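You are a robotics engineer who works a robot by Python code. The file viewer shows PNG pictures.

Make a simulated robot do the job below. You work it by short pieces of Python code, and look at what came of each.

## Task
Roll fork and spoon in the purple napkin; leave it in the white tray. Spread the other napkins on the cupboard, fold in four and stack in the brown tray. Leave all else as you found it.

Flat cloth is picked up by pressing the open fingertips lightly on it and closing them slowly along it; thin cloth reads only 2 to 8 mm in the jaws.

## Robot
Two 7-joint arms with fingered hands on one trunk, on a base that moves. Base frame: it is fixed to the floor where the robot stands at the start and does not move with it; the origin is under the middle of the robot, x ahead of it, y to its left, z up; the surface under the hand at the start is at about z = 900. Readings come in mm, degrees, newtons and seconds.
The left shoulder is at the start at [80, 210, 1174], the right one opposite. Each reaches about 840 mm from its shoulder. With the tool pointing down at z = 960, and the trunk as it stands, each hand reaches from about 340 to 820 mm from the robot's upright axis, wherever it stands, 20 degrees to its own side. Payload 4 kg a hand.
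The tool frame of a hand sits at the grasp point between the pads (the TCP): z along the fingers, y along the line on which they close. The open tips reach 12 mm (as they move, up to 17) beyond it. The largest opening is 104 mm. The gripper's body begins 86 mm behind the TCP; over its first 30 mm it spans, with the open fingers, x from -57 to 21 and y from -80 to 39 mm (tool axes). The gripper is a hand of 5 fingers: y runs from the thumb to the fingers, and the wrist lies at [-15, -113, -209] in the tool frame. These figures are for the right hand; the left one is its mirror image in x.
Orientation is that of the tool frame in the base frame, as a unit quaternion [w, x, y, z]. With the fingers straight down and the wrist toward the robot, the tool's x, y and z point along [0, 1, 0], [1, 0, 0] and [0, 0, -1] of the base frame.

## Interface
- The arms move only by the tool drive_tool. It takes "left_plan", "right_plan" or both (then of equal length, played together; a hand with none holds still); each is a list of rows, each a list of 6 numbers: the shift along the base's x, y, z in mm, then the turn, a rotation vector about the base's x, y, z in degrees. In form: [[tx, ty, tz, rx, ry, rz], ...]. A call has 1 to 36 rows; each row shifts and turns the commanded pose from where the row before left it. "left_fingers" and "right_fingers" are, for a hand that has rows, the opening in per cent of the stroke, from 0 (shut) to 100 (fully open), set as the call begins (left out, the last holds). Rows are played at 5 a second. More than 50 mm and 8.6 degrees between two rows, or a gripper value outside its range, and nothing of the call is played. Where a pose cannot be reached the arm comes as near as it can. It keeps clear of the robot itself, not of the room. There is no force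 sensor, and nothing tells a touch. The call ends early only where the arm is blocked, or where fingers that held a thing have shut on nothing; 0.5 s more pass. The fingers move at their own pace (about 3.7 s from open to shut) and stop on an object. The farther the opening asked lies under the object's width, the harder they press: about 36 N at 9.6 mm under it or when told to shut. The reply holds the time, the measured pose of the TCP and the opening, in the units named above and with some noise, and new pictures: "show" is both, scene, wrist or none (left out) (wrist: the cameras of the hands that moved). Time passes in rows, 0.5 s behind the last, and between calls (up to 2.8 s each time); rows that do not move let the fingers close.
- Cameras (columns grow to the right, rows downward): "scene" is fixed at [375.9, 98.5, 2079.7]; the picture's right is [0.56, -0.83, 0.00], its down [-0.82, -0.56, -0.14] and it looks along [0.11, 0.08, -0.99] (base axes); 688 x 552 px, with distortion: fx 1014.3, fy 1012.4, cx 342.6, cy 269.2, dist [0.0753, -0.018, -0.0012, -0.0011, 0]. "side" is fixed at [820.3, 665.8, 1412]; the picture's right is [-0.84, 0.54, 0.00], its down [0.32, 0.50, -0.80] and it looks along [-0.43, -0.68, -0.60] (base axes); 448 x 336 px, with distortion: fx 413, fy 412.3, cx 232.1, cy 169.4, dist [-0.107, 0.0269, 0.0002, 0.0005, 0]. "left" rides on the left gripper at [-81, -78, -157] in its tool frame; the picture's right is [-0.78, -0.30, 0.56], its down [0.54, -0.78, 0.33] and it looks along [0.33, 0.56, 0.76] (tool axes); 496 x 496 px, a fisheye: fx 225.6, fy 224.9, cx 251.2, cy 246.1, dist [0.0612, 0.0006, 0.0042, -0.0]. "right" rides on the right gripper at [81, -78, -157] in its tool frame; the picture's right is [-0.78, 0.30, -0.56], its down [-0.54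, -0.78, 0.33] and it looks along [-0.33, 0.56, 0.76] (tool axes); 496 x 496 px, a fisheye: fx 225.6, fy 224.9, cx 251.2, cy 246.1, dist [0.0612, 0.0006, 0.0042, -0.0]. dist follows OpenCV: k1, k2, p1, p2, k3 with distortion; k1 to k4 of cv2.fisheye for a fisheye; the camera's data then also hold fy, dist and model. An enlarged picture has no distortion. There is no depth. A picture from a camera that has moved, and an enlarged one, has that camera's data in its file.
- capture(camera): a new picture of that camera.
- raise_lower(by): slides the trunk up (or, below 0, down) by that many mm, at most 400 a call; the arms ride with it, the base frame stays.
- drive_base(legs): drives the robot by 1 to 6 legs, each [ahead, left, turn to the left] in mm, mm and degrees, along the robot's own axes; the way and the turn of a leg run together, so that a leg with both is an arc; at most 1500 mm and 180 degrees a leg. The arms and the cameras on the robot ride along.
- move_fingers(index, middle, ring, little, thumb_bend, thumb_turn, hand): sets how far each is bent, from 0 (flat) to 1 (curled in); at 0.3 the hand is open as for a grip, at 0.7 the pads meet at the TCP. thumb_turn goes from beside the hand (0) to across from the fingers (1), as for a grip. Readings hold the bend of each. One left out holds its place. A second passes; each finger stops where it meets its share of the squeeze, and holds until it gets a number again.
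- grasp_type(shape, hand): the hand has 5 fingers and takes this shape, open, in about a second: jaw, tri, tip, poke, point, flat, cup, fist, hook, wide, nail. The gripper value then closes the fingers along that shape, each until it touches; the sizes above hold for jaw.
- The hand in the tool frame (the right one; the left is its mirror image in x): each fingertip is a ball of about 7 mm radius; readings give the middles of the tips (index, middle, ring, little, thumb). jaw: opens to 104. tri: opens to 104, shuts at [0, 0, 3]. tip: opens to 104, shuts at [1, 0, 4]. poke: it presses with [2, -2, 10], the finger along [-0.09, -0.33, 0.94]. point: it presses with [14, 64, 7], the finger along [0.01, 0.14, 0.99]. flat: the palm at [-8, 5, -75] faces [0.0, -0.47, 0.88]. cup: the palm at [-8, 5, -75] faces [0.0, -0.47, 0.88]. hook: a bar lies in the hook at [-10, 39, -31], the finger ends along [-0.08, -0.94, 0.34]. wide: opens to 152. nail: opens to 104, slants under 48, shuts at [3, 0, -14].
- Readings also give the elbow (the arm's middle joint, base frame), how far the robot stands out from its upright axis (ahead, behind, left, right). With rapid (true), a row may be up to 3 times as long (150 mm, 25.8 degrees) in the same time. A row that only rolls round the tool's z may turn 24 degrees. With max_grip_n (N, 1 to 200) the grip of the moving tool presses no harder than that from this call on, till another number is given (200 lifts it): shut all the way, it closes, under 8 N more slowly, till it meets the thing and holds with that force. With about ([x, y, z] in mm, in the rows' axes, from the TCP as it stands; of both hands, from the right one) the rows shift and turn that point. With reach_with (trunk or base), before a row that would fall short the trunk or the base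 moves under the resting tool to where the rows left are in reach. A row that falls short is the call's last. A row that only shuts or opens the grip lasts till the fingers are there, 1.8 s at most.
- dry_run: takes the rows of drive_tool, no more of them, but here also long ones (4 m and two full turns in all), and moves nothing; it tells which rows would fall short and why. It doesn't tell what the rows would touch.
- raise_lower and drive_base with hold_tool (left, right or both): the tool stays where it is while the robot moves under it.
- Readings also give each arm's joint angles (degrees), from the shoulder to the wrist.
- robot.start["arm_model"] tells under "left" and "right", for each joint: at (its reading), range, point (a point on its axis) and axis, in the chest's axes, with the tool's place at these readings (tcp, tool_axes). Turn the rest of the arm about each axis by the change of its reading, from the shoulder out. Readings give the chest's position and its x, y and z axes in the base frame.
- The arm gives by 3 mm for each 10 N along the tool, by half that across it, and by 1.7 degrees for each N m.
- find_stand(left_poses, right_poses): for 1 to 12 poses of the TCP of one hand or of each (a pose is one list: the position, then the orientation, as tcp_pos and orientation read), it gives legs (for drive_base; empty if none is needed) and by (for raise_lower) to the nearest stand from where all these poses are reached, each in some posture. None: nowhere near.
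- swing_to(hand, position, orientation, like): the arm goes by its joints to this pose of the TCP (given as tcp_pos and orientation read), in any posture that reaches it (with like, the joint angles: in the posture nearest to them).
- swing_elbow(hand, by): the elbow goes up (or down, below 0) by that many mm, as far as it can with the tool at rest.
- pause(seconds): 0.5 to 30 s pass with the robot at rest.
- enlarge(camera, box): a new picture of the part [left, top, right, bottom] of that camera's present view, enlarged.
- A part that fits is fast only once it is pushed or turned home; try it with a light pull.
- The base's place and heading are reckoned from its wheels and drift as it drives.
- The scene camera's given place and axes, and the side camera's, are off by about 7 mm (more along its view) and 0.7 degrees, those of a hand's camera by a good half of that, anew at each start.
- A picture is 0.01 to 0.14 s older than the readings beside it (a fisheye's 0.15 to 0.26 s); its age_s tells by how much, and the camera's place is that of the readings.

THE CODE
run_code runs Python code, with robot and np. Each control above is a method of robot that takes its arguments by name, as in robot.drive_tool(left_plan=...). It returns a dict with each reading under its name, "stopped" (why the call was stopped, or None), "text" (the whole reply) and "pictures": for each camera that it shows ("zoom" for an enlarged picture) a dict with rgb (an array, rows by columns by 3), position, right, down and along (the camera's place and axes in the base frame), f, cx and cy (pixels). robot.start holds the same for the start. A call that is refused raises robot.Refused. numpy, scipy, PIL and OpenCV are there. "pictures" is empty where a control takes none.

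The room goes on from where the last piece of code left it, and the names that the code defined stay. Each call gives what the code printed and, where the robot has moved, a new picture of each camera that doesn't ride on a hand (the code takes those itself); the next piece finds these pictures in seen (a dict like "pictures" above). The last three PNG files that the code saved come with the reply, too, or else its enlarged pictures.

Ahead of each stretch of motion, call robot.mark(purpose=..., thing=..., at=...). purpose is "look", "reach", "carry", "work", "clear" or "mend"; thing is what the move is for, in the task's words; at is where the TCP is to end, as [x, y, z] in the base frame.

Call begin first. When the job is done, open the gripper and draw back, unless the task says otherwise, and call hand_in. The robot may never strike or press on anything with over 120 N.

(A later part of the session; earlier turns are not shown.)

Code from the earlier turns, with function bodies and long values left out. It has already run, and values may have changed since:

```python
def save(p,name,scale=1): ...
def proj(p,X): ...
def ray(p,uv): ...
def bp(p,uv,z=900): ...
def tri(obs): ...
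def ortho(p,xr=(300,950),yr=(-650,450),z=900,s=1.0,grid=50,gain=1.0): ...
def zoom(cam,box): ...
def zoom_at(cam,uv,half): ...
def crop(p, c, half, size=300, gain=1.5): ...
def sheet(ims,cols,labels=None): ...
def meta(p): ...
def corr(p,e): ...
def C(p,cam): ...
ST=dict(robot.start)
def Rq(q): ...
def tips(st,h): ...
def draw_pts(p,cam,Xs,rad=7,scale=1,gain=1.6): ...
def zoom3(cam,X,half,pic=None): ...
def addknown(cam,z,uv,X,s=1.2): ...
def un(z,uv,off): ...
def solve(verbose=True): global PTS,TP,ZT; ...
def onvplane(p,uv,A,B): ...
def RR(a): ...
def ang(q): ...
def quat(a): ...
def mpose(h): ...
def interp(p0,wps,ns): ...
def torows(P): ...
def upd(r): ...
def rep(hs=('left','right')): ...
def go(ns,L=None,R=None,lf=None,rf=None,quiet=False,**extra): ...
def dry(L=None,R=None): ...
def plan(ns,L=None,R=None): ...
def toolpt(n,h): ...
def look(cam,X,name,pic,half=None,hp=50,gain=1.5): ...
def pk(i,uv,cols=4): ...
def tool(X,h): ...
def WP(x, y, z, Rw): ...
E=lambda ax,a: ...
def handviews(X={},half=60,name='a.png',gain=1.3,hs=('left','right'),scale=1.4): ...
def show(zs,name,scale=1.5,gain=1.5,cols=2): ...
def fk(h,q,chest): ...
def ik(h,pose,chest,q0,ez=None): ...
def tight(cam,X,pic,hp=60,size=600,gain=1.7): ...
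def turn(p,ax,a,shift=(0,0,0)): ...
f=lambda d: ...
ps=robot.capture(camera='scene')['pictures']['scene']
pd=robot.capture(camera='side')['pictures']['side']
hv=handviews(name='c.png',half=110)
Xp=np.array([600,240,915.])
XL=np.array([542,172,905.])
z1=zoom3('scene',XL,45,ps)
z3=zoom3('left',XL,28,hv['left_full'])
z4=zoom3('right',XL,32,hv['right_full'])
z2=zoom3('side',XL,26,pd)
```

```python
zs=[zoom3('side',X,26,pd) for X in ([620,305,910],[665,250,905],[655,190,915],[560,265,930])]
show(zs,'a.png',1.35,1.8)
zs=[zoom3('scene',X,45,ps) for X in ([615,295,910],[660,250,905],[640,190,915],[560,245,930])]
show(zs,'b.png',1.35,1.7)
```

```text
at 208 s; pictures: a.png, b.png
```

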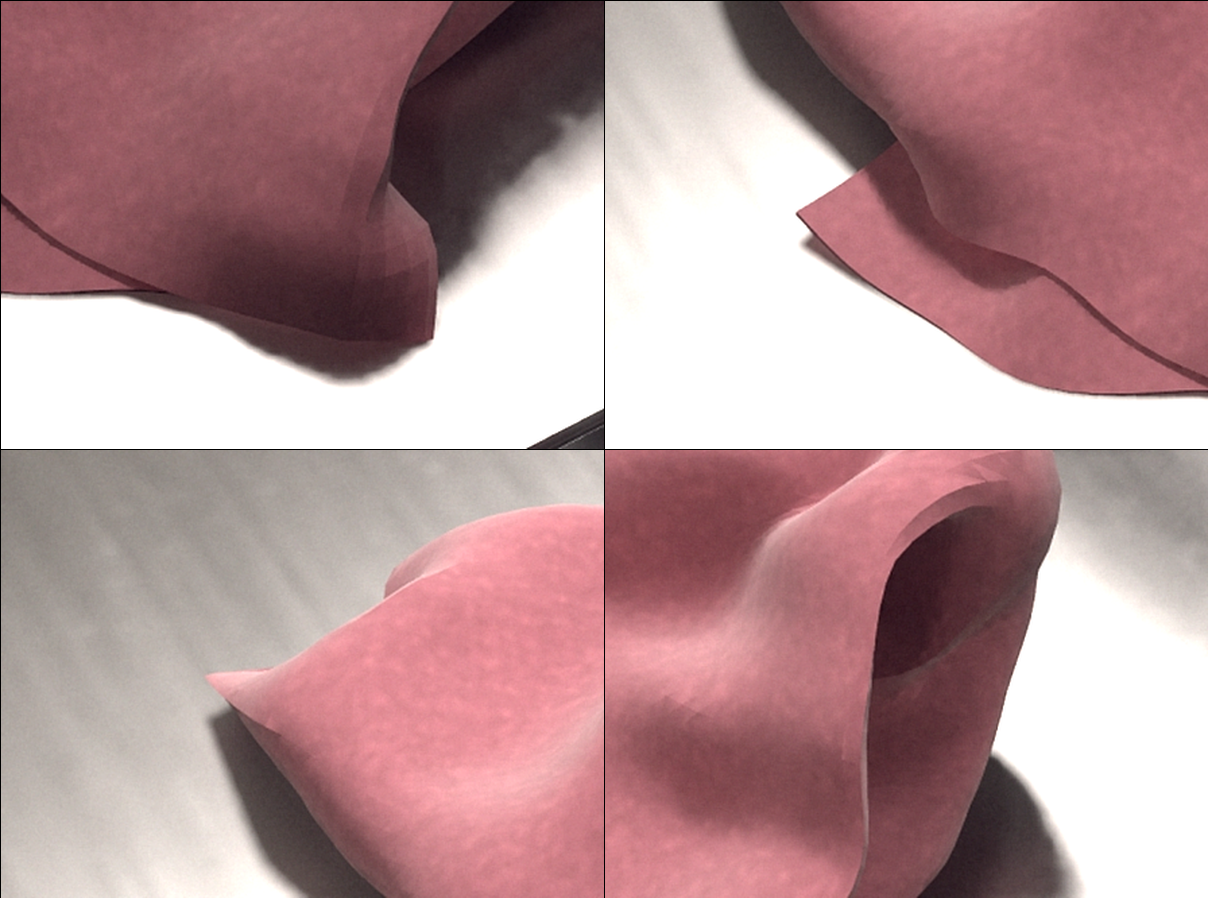

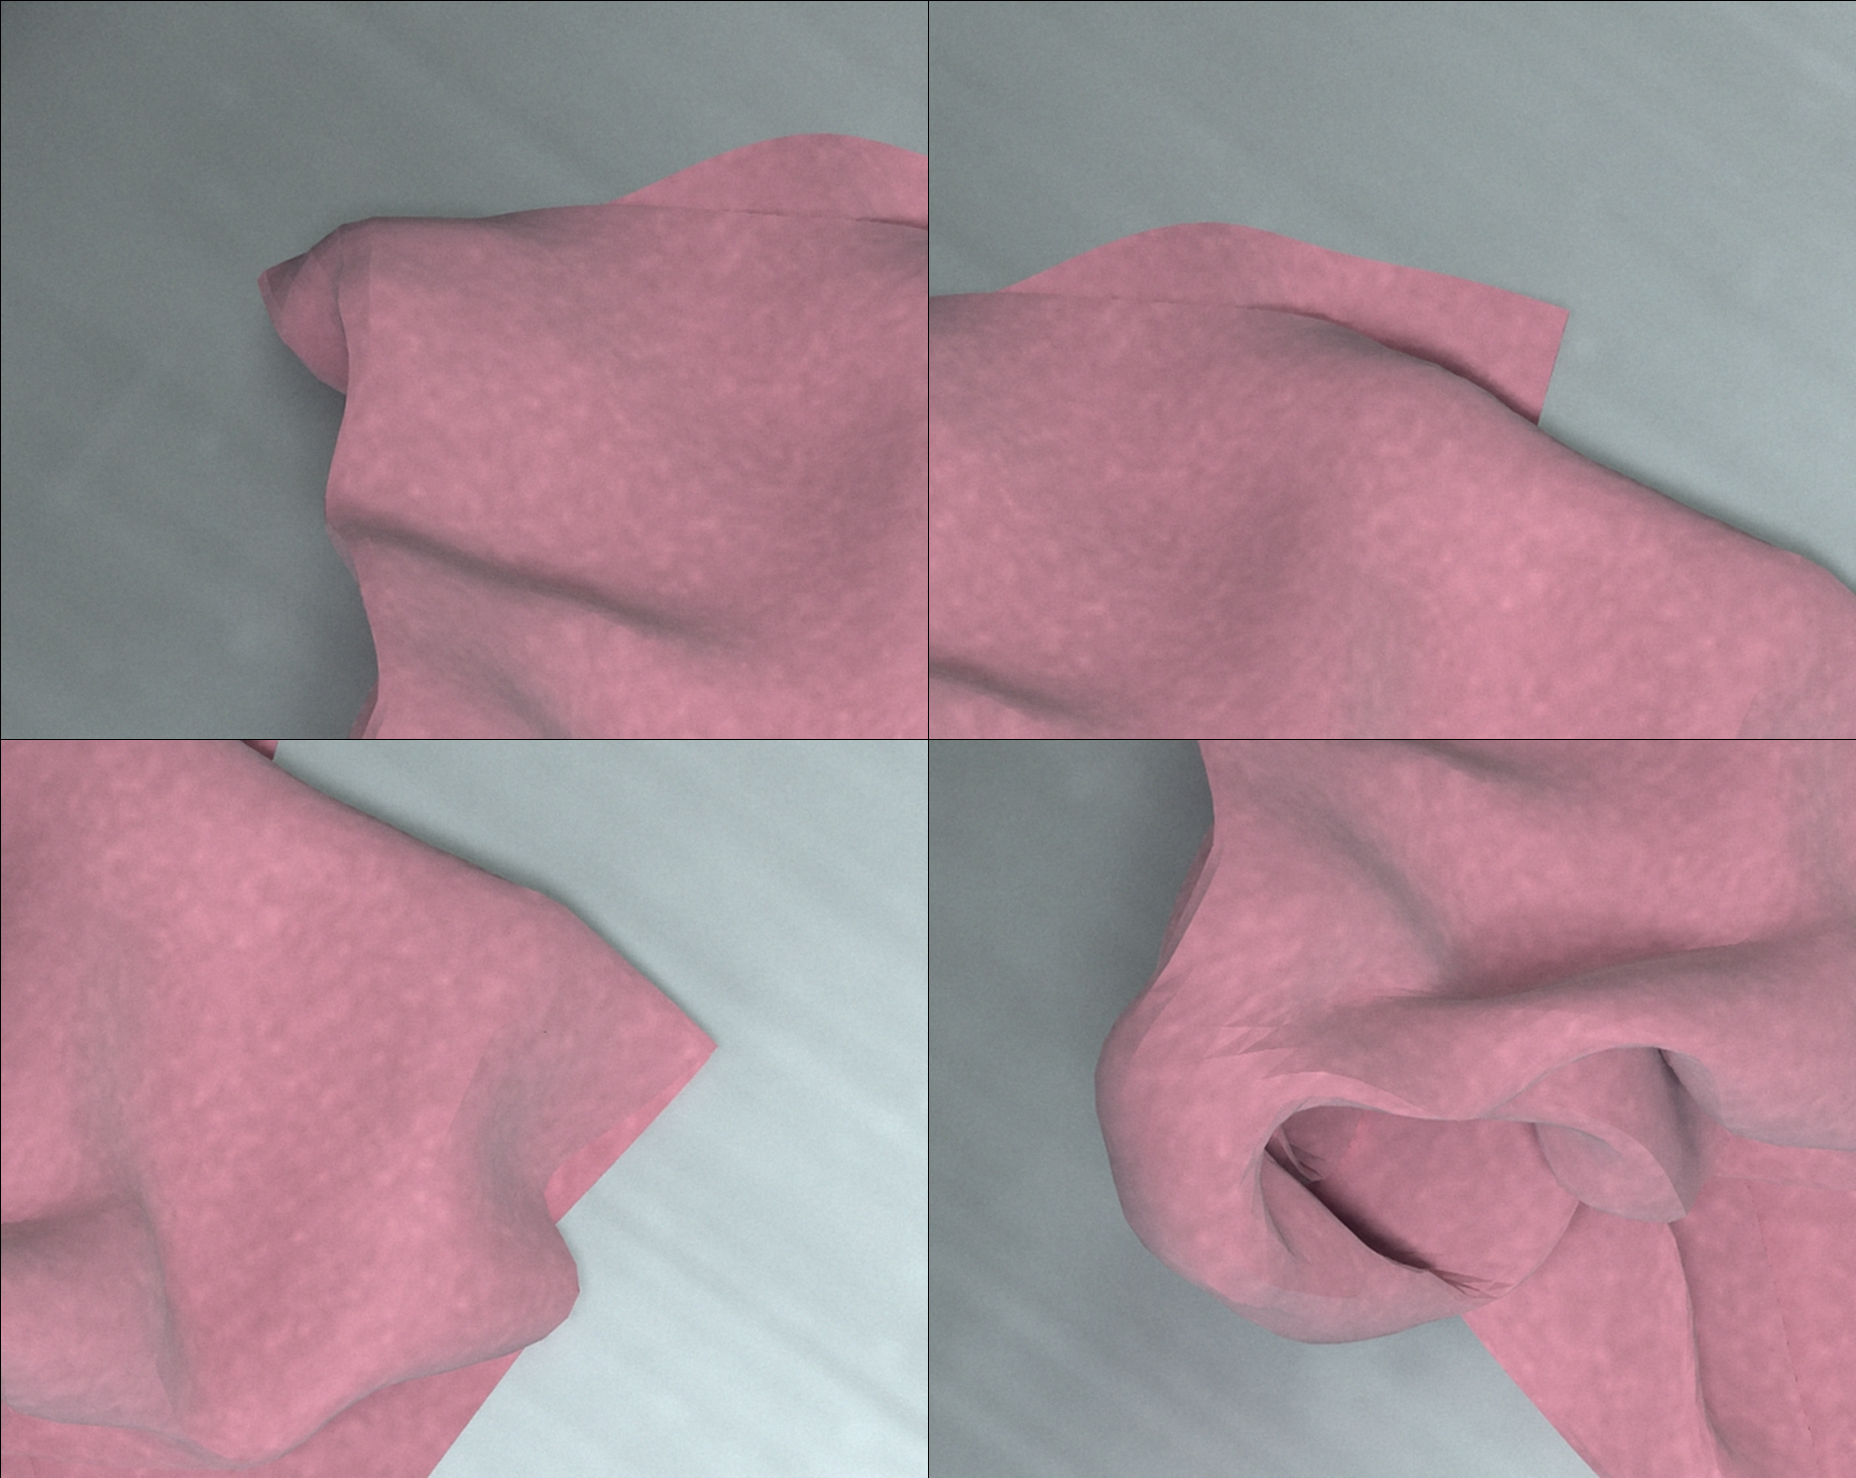

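```python
z2=zoom3('side',Xp,62,pd); print(z2['rgb'].shape)
S=C(ps,'scene'); D=C(z2,'side')
def t2(xy,uv,z0=908,D=D,k=2.0):
    u=proj(S,np.array([xy[0],xy[1],z0],float)); return tri([(S,u),(D,(np.array(uv)+.5)/k-.5)])
print('fold pt',t2((664,172),(86,290)))
print('corner',t2((676.5,237.5),(154,496)))
print('left end',t2((611,322),(601,637)))
print('bulge',t2((630,169),(198,236)))
print('ridge',t2((587,228),(480,124)))
print('swirl',t2((536,258),(720,98)))
zl=zoom3('left',[610,215,915],45,hv['left_full']); zr=zoom3('right',[610,215,915],70,hv['right_full'])
show([zl,zr],'a.png',1.5,1.1)
```

```text
(333, 448, 3)
fold pt (array([664.5, 172.2, 905.2]), [0.2, 0.2])
corner (array([677.5, 238.1, 903.4]), [0.1, 0.1])
left end (array([612.1, 323.5, 901. ]), [0.3, 0.3])
bulge (array([631.8, 168.8, 903.2]), [0.9, 0.9])
ridge (array([579.7, 222.2, 956.3]), [1.1, 1.1])
swirl (array([530.5, 249.9, 961.6]), [1.6, 1.6])
at 208 s; pictures: a.png
```

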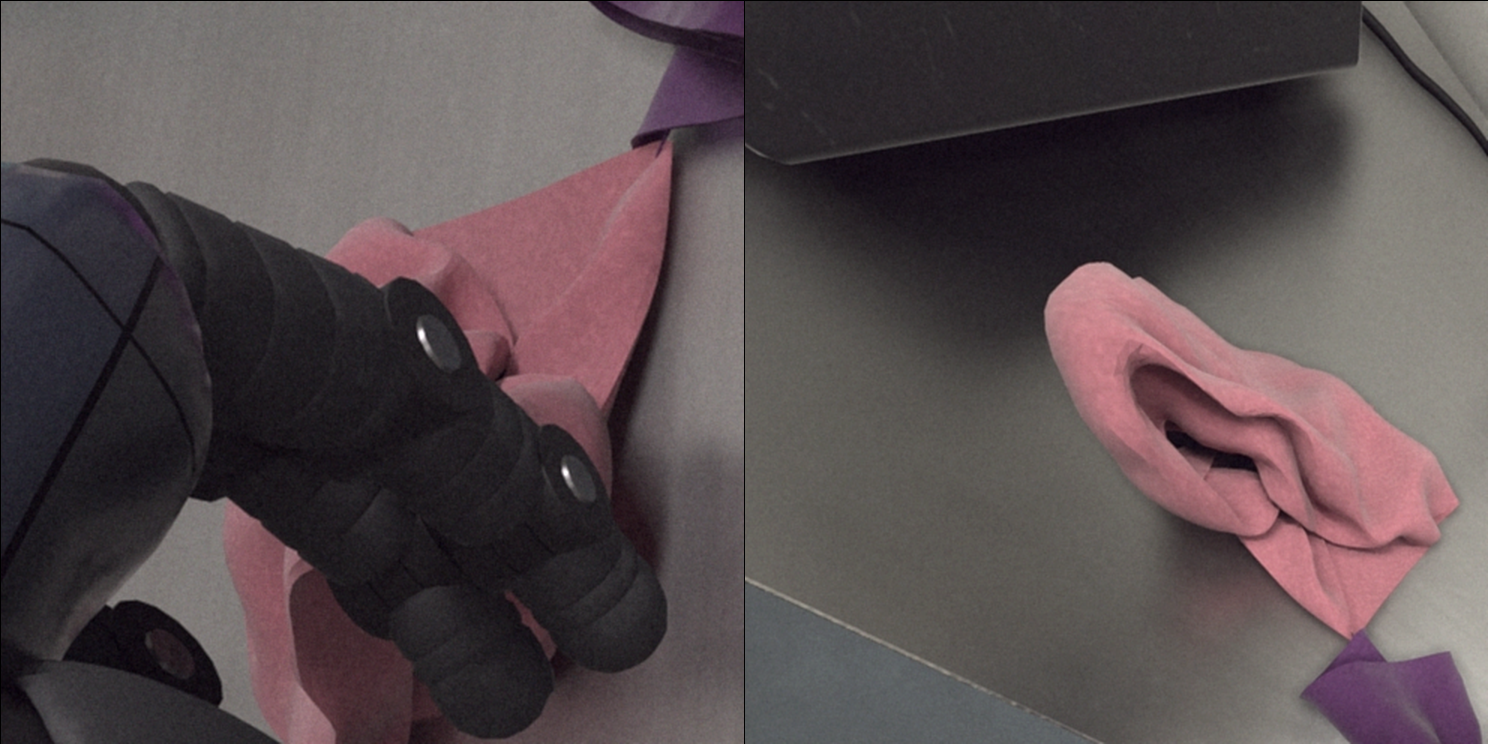

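```python
robot.mark(purpose='clear',thing='purple napkin roll',at=[490,50,965])
go([6,4,6],R=[[484,44,918,-2,5,0],[490,50,962,0,0,0],[630,175,990,12,-0.5,0]],rf=42,max_grip_n=7)
robot.mark(purpose='reach',thing='pink napkin',at=[652,194,912])
upd(robot.grasp_type(shape='tri',hand='right'))
ps=robot.capture(camera='scene')['pictures']['scene']
ortho(C(ps,'scene'),(420,800),(-160,380),908,2.2,50,1.3).save('a.png')
hv=handviews(X={'right':[620,220,915]},half=70,name='b.png',hs=('right',),gain=1.1,scale=1.8)
```

```text
right pose [630.6 175.4 991.2  12.   -0.2  -0. ] err [ 0.6  0.4  1.2  0.   0.3 -0. ] w 44.4 bend [0.53, 0.53, 0.53, 0.53, 0.53, 1.0] 
   J [-15.4, 69.4, -69.5, 68.2, 29.2, -83.6, 64.2] elbow [472.0, -155.0, 1140.0]
t 211.2 stopped None chest [122.1, 1.3, 1252.3]
at 213 s; pictures: scene, side, a.png, b.png
```

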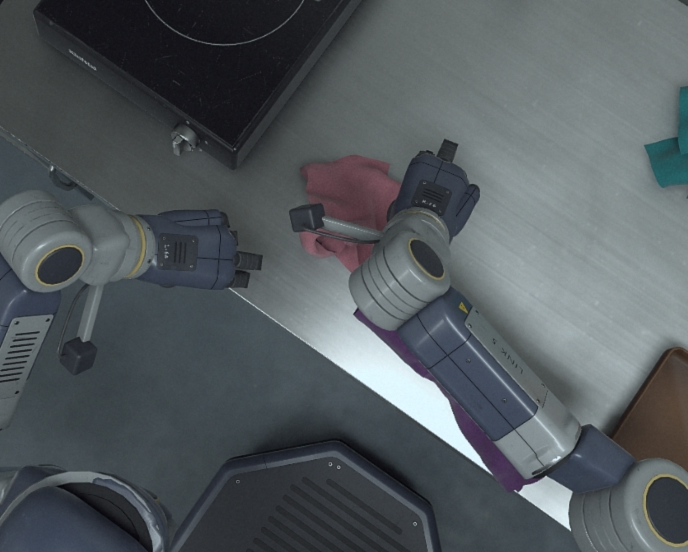

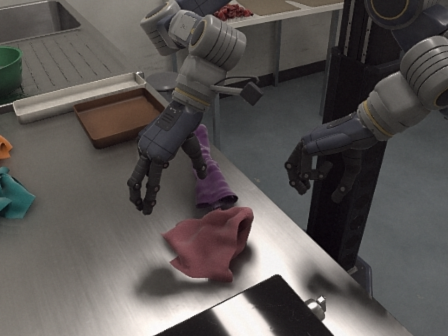

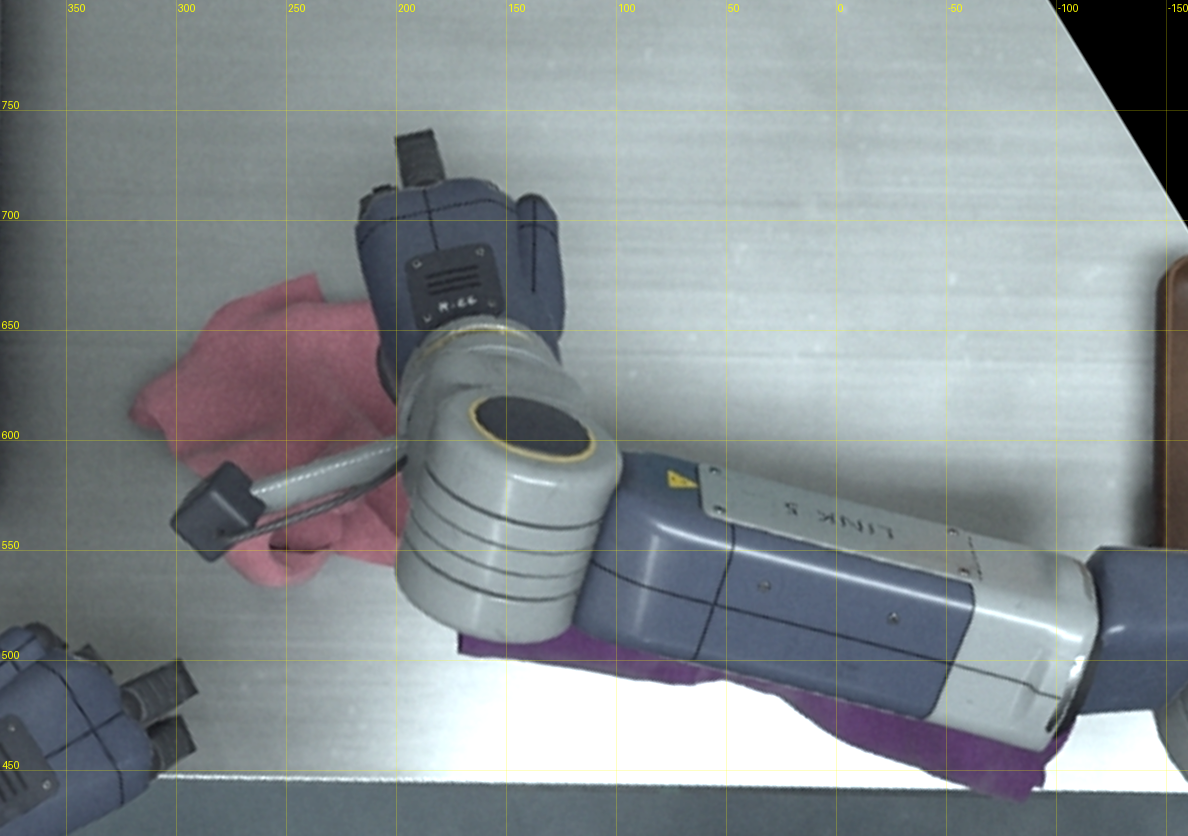

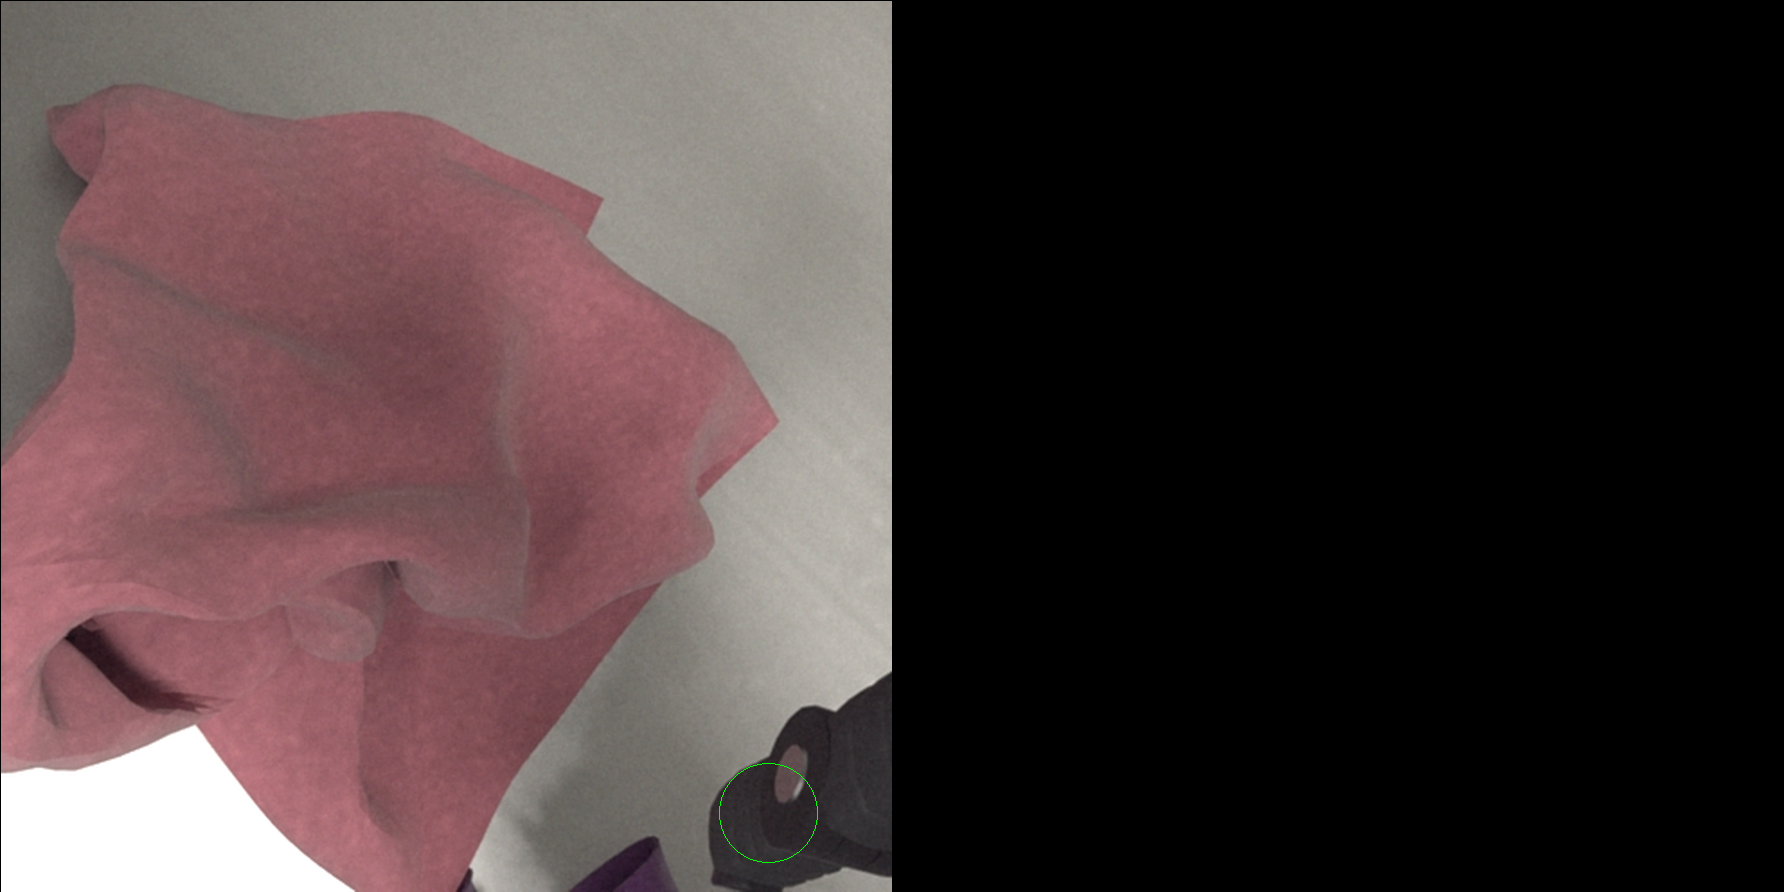

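```python
go([5,4],R=[[650,192,945,10,-0.5,0],[652,194,911,10,-0.5,0]],rf=54,quiet=True)
go([10],R=[[651,194,911,10,0,0]],rf=0,max_grip_n=8)
hv=handviews(X={'right':[640,205,912]},half=60,name='b.png',hs=('right',),gain=1.1,scale=1.4)
```

```text
right pose [652.6 195.  913.5  10.1   0.   -0.2] err [ 1.6  1.   2.5  0.1  0.  -0.2] w 0.0 bend [0.71, 0.7, 1.0, 1.0, 0.7, 1.0] 
   J [-21.6, 65.4, -71.6, 52.6, 26.0, -71.5, 66.4] elbow [457.0, -129.0, 1121.0]
t 221.8 stopped None chest [121.7, 1.3, 1251.9]
at 222 s; pictures: scene, side, b.png
```

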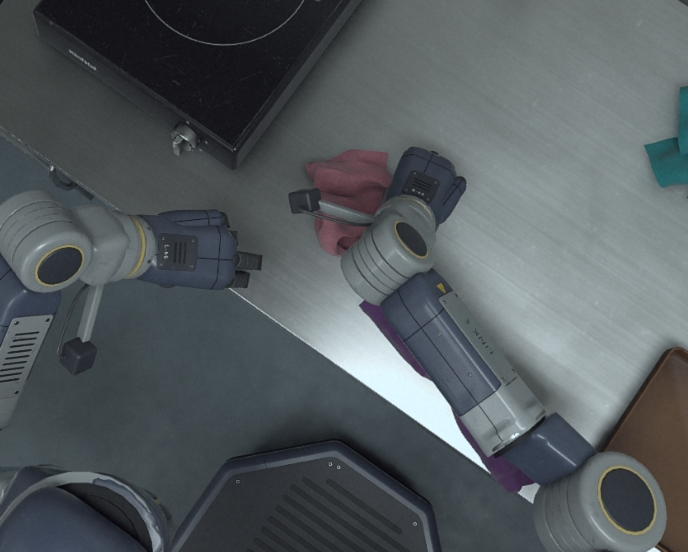

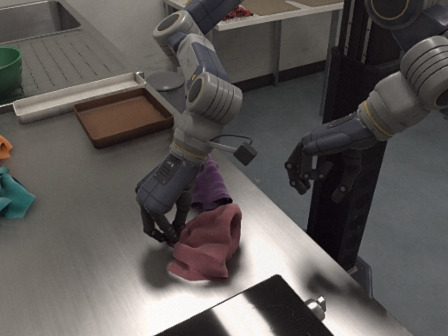

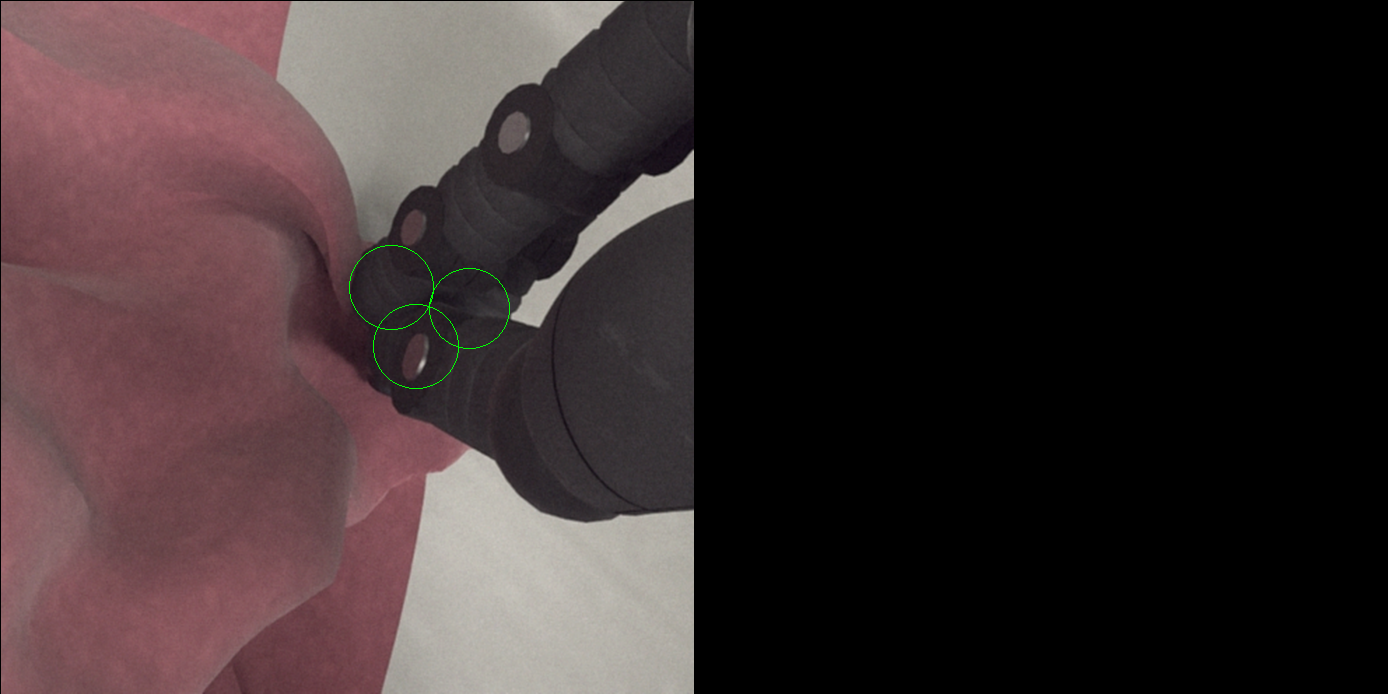

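```python
robot.mark(purpose='work',thing='pink napkin',at=[600,85,935])
go([3,4,3],R=[[645,180,945,8,0,0],[622,120,955,4,0,0],[600,85,935,0,0,0]],max_grip_n=12)
ps=robot.capture(camera='scene')['pictures']['scene']; pd=robot.capture(camera='side')['pictures']['side']
z1=zoom3('scene',[620,190,910],140,ps)
ortho(C(z1,'scene'),(480,780),(30,360),905,3,20,1.5).save('a.png')
hv=handviews(X={'right':[620,170,912]},half=130,name='b.png',hs=('right',),gain=1.1,scale=1.6)
show([zoom3('side',[610,190,920],80,pd)],'c.png',2,1.6)
```

```text
right pose [600.8  85.7 935.4  -0.2   0.2   0.2] err [ 0.8  0.7  0.4 -0.2  0.2  0.2] w 0.0 bend [0.71, 0.71, 1.0, 1.0, 0.71, 1.0] 
   J [-1.7, 57.2, -75.5, 85.3, 19.4, -91.2, 76.3] elbow [449.0, -223.0, 1085.0]
t 224.2 stopped None chest [121.9, 0.8, 1252.1]
at 224 s; pictures: scene, side, a.png, b.png, c.png
```

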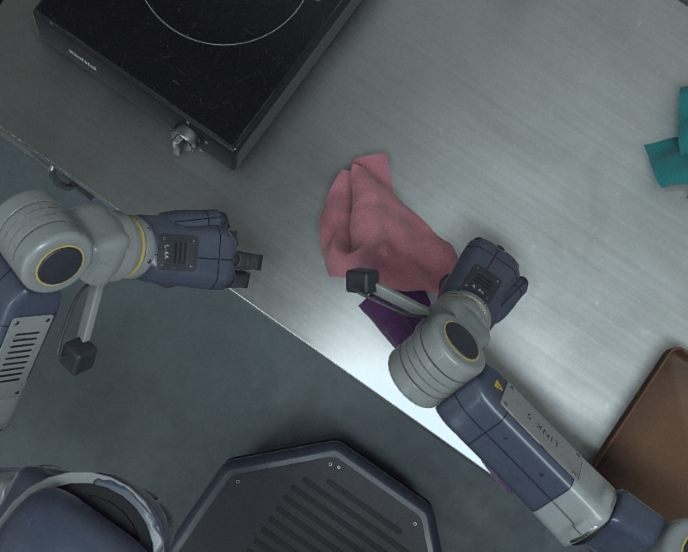

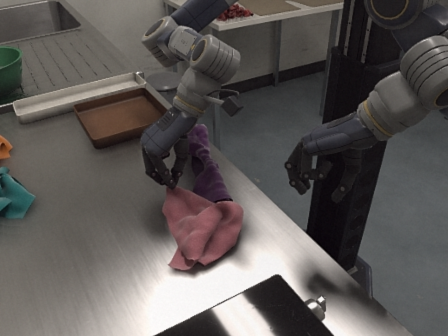

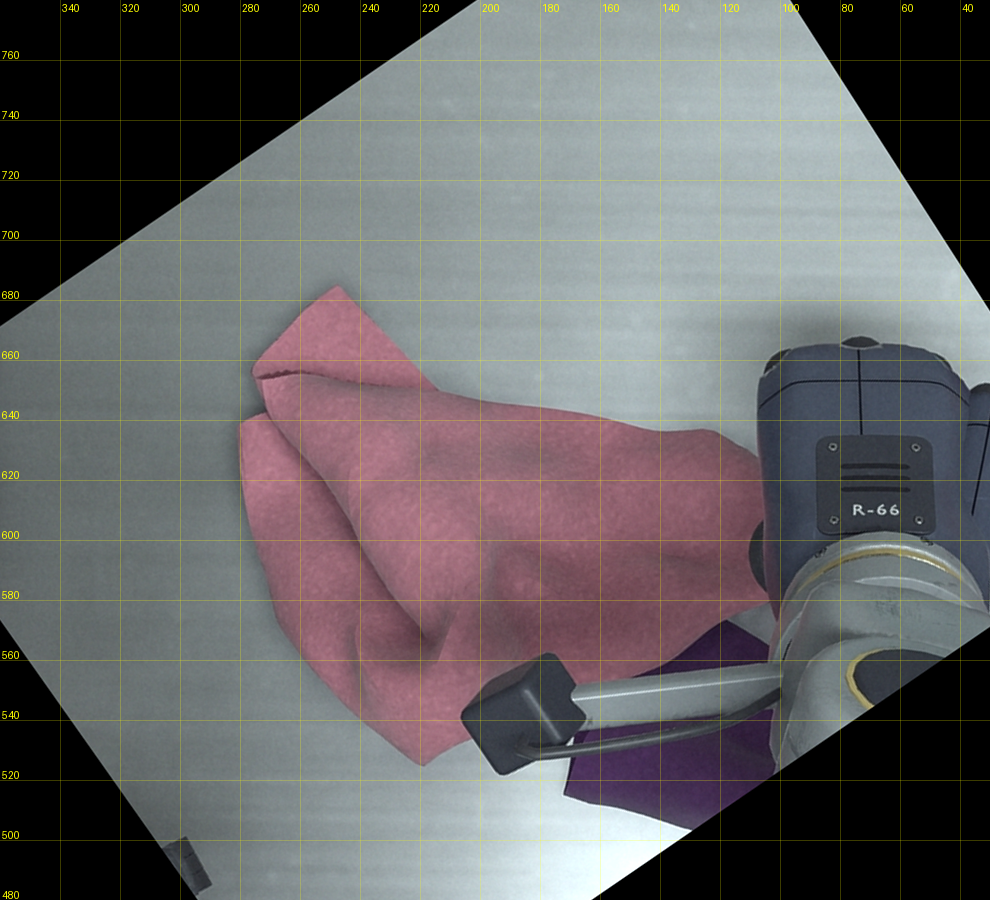

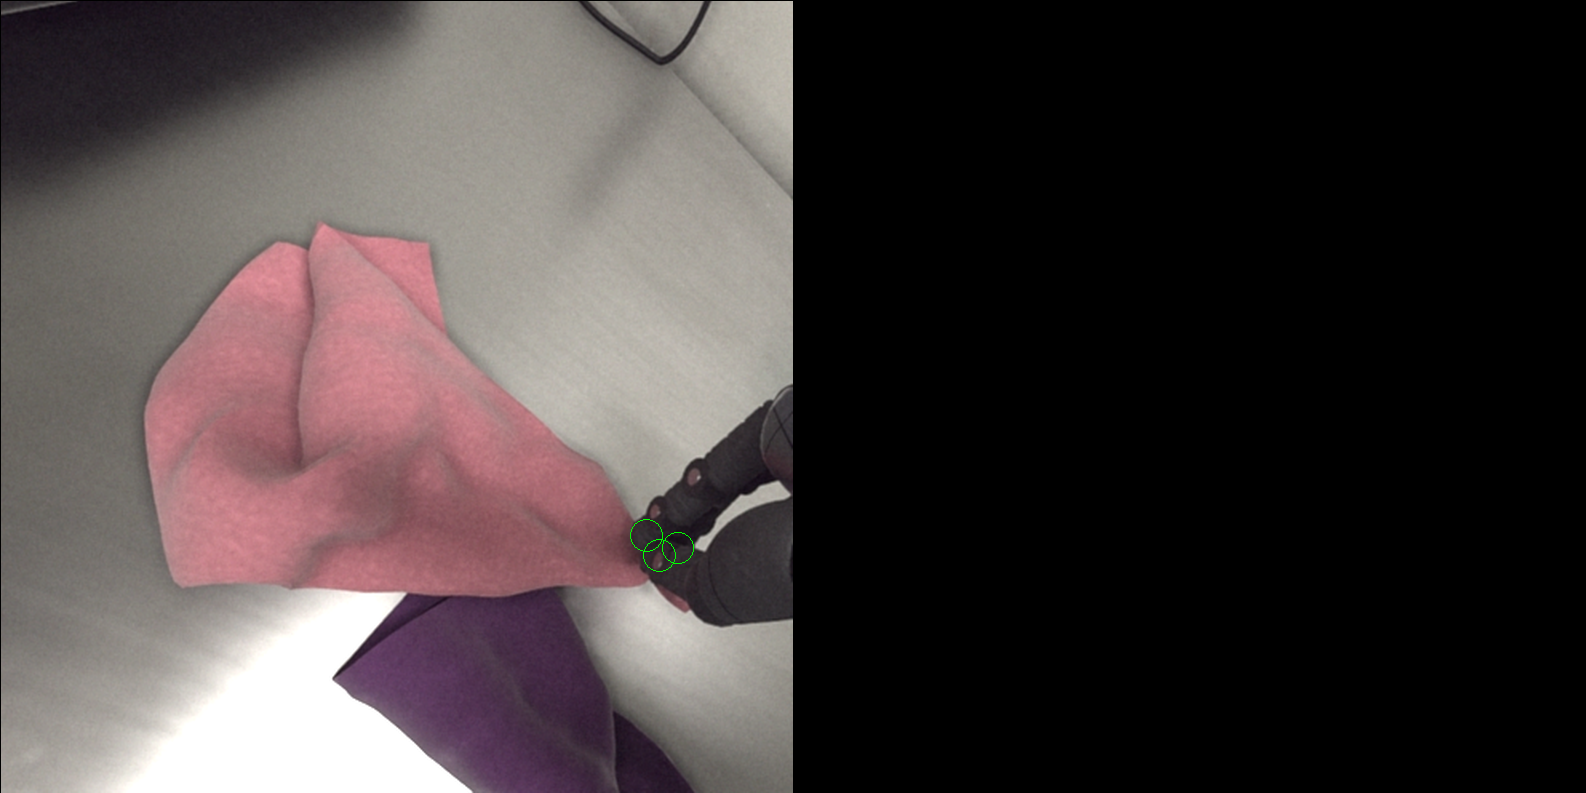

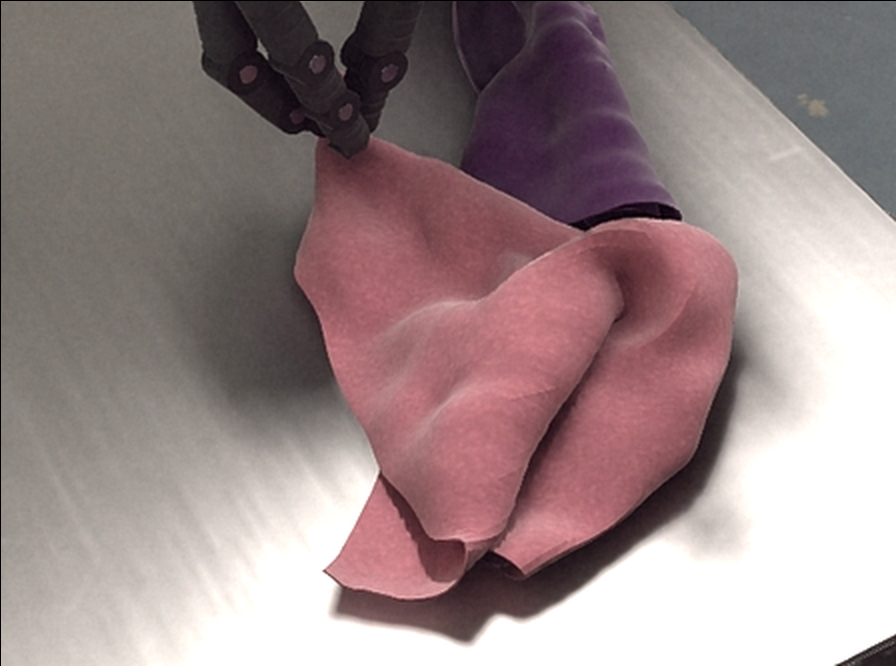

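```python
r=dry(L=[[600,285,1000,-85,0,3],[666,255,935,-92,0,0],[666,255,909,-92,0,0]])
robot.mark(purpose='reach',thing='pink napkin corner',at=[666,255,910])
go([5,4],L=[[600,285,1000,-85,0,3],[666,255,932,-92,0,0]],lf=45,max_grip_n=7)
hv=handviews(X={'left':[666,250,905]},half=45,name='b.png',hs=('left',),gain=1.2,scale=1.6)
zl=hv['left']; T=tips(ST,'left')[[0,1,4]]; print(T)
T2=T.copy(); T2[:,2]=908
pd=robot.capture(camera='side')['pictures']['side']; z2=zoom3('side',[665,250,915],32,pd)
sheet([draw_pts(zl,'left',T2,scale=1.6,gain=1.2),draw_pts(z2,'side',T2,scale=1.77,gain=1.6)],2).save('b.png')
```

```text
every row is in reach
left fingertips at the last pose, as now bent (base frame): [[657.0, 230.0, 905.0], [673.0, 229.0, 905.0], [691.0, 261.0, 965.0], [702.0, 261.0, 972.0], [667.0, 281.0, 906.0]]
left pose [665.3 254.7 932.  -92.2   0.    0.1] err [-0.7 -0.3  0.  -0.2  0.   0.1] w 45.1 bend [0.52, 0.52, 0.95, 0.96, 0.55, 1.0] 
   J [43.2, 65.0, -66.3, 53.5, 93.1, -90.4, -86.9] elbow [384.0, 406.0, 1120.0]
t 226.5 stopped None chest [123.1, 0.9, 1253.5]
[[656.2 224.3 928.1]
 [672.3 223.1 928.1]
 [666.2 286.  929.5]]
at 227 s; pictures: scene, side, b.png
```

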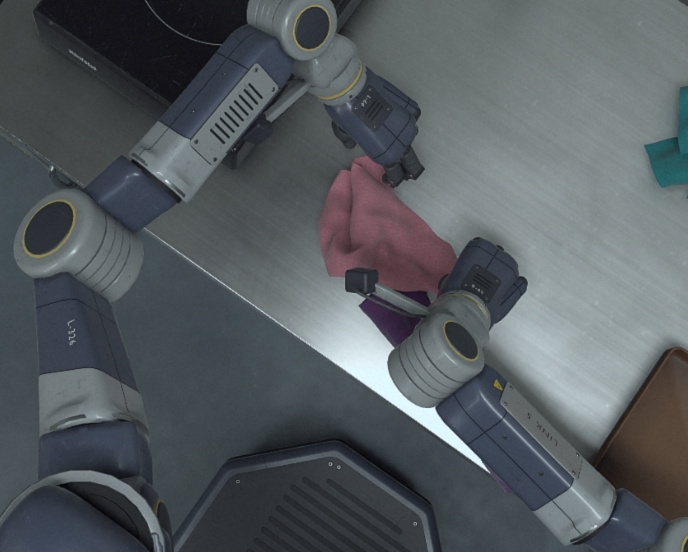

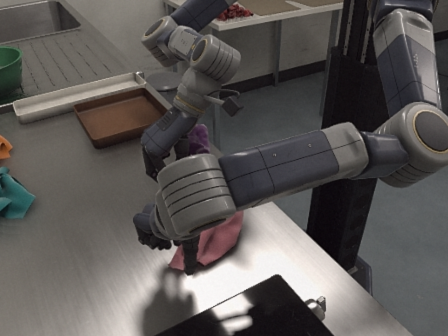

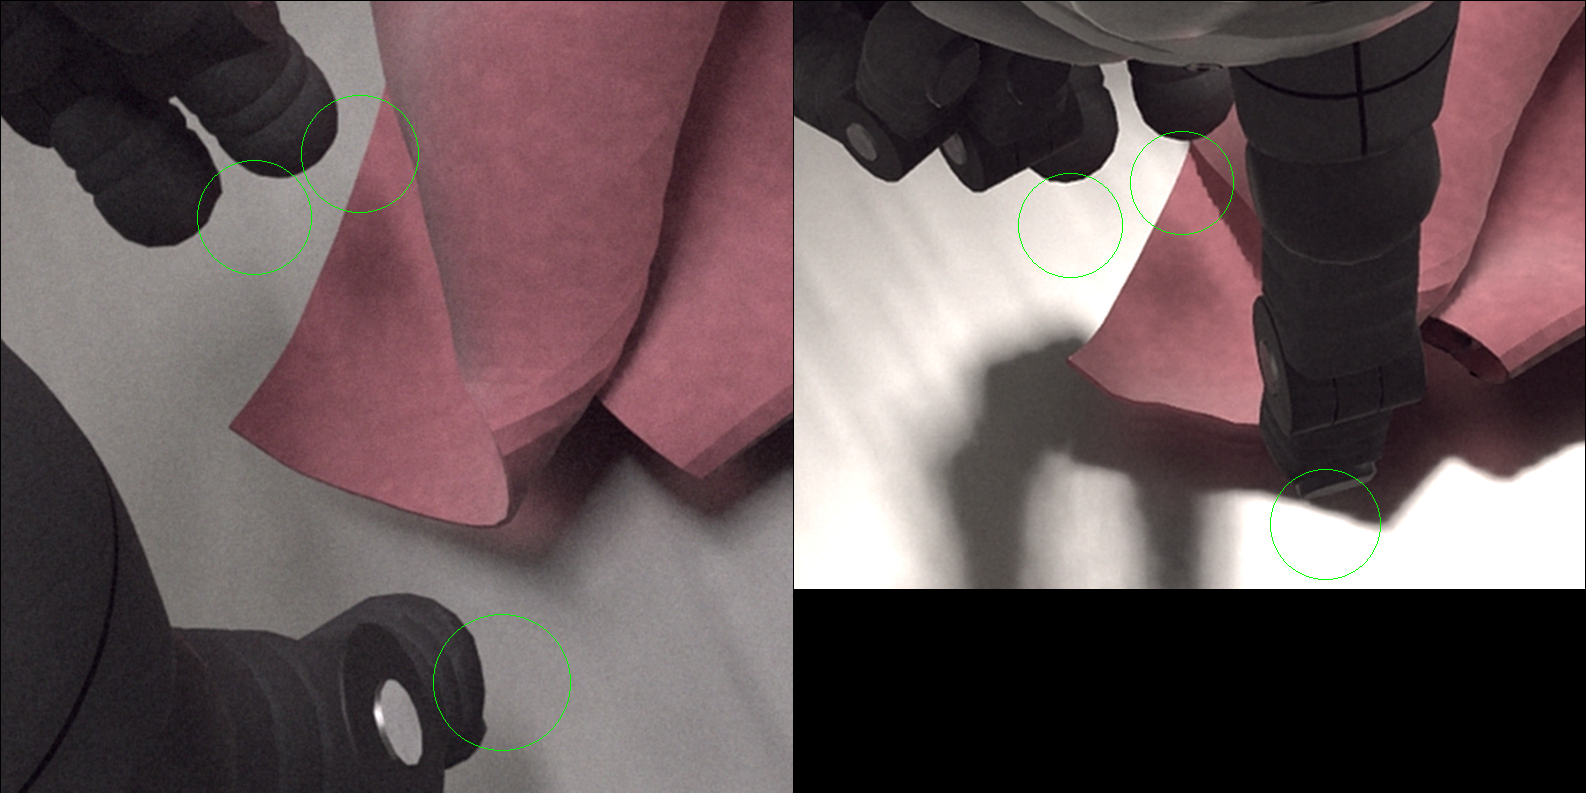

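```python
Lc=C(zl,'left'); Dc=C(z2,'side')
def px(uv,k,off=0): return (np.array([uv[0]-off,uv[1]])+.5)/k-.5
print('tip',tri([(Lc,px((229,427),1.6)),(Dc,px((1067,359),1.77,793))]))
for uv in [(385,90),(345,210),(300,320)]: print('A',bp(Lc,px(uv,1.6),902).round(1))
for uv in [(330,487),(420,513),(500,524)]: print('B',bp(Lc,px(uv,1.6),908).round(1))
for uv in [(415,190),(455,360),(500,460)]: print('top',bp(Lc,px(uv,1.6),912).round(1))
```

```text
tip (array([683.6, 246.9, 911.8]), [0.1, 0.1])
A [651.9 215.1 902. ]
A [663.4 226.  902. ]
A [674.6 235.1 902. ]
B [676.2 258.  908. ]
B [667.3 266.1 908. ]
B [659.2 271.7 908. ]
top [650.5 234.9 912. ]
top [654.7 255.1 912. ]
top [654.7 267.3 912. ]
at 227 s; pictures: none, as the robot has not moved
```

```python
go([3],L=[[667.5,258,909.6,-92,0,0]],quiet=True)
go([10],L=[[668,256,909.6,-92,0.2,0]],lf=0,max_grip_n=8)
hv=handviews(X={'left':[666,250,905]},half=45,name='b.png',hs=('left',),gain=1.2,scale=1.4)
```

```text
left pose [667.6 256.9 912.5 -92.1   0.1   0.3] err [-0.4  0.9  2.9 -0.1 -0.1  0.3] w 0.0 bend [0.71, 0.71, 1.0, 1.0, 0.7, 1.0] 
   J [42.2, 63.6, -66.3, 50.7, 91.9, -89.0, -89.6] elbow [384.0, 401.0, 1113.0]
t 232.3 stopped None chest [122.2, 0.7, 1253.4]
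at 232 s; pictures: scene, side, b.png
```

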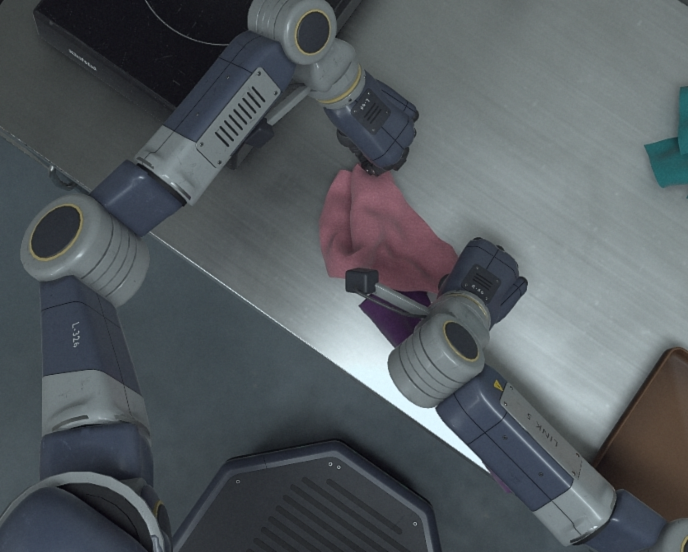

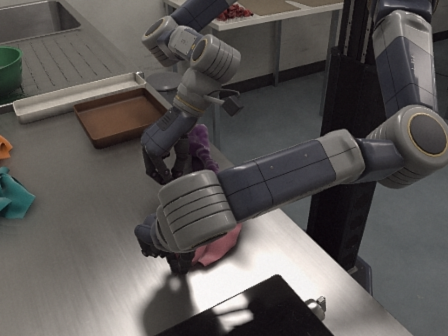

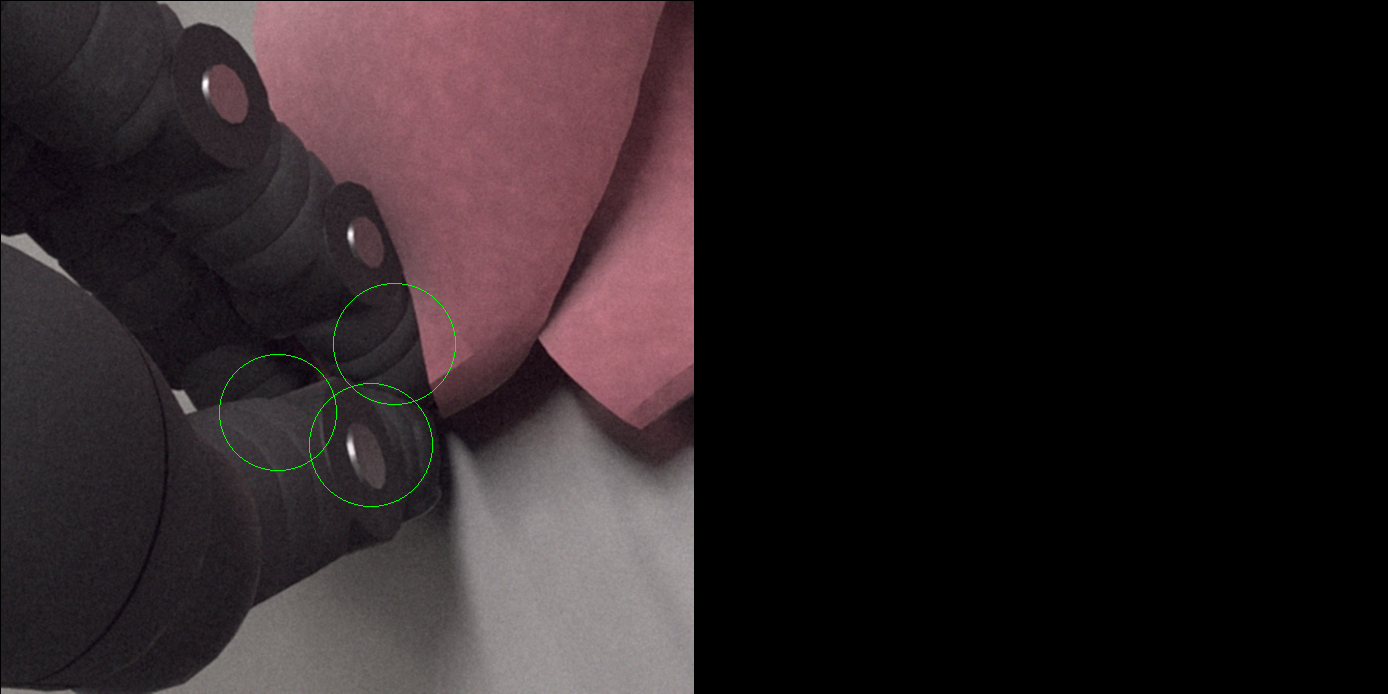

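```python
robot.mark(purpose='work',thing='pink napkin corner',at=[680,255,975])
go([4],L=[[680,255,975,-75,0,0]],max_grip_n=12)
def look3(Xs,half=(140,85,130),hs=('left','right'),names=('a.png','b.png','c.png'),xr=(480,800),yr=(0,380),z=905,s=2.6):
    global ps,pd,zs_,zd_,hv
    ps=robot.capture(camera='scene')['pictures']['scene']; pd=robot.capture(camera='side')['pictures']['side']
    zs_=zoom3('scene',Xs,half[0],ps); zd_=zoom3('side',Xs,half[1],pd)
    a=ortho(C(zs_,'scene'),xr,yr,z,s,20,1.5); a.save(names[0])
    hv=handviews(X={h:Xs for h in hs},half=half[2],name=names[1],hs=hs,gain=1.15,scale=1.4)
    show([zd_],names[2],1.8,1.6)
look3([620,190,920])
```

```text
left pose [680.3 255.1 975.5 -75.2  -0.2   0.1] err [ 0.3  0.1  0.5 -0.2 -0.2  0.1] w 0.0 bend [0.69, 0.72, 0.98, 0.99, 0.7, 1.0] 
   J [47.1, 66.5, -64.2, 62.3, 91.1, -84.8, -66.9] elbow [372.0, 420.0, 1125.0]
t 233.6 stopped None chest [123.3, 0.9, 1252.9]
at 234 s; pictures: scene, side, a.png, b.png, c.png
```

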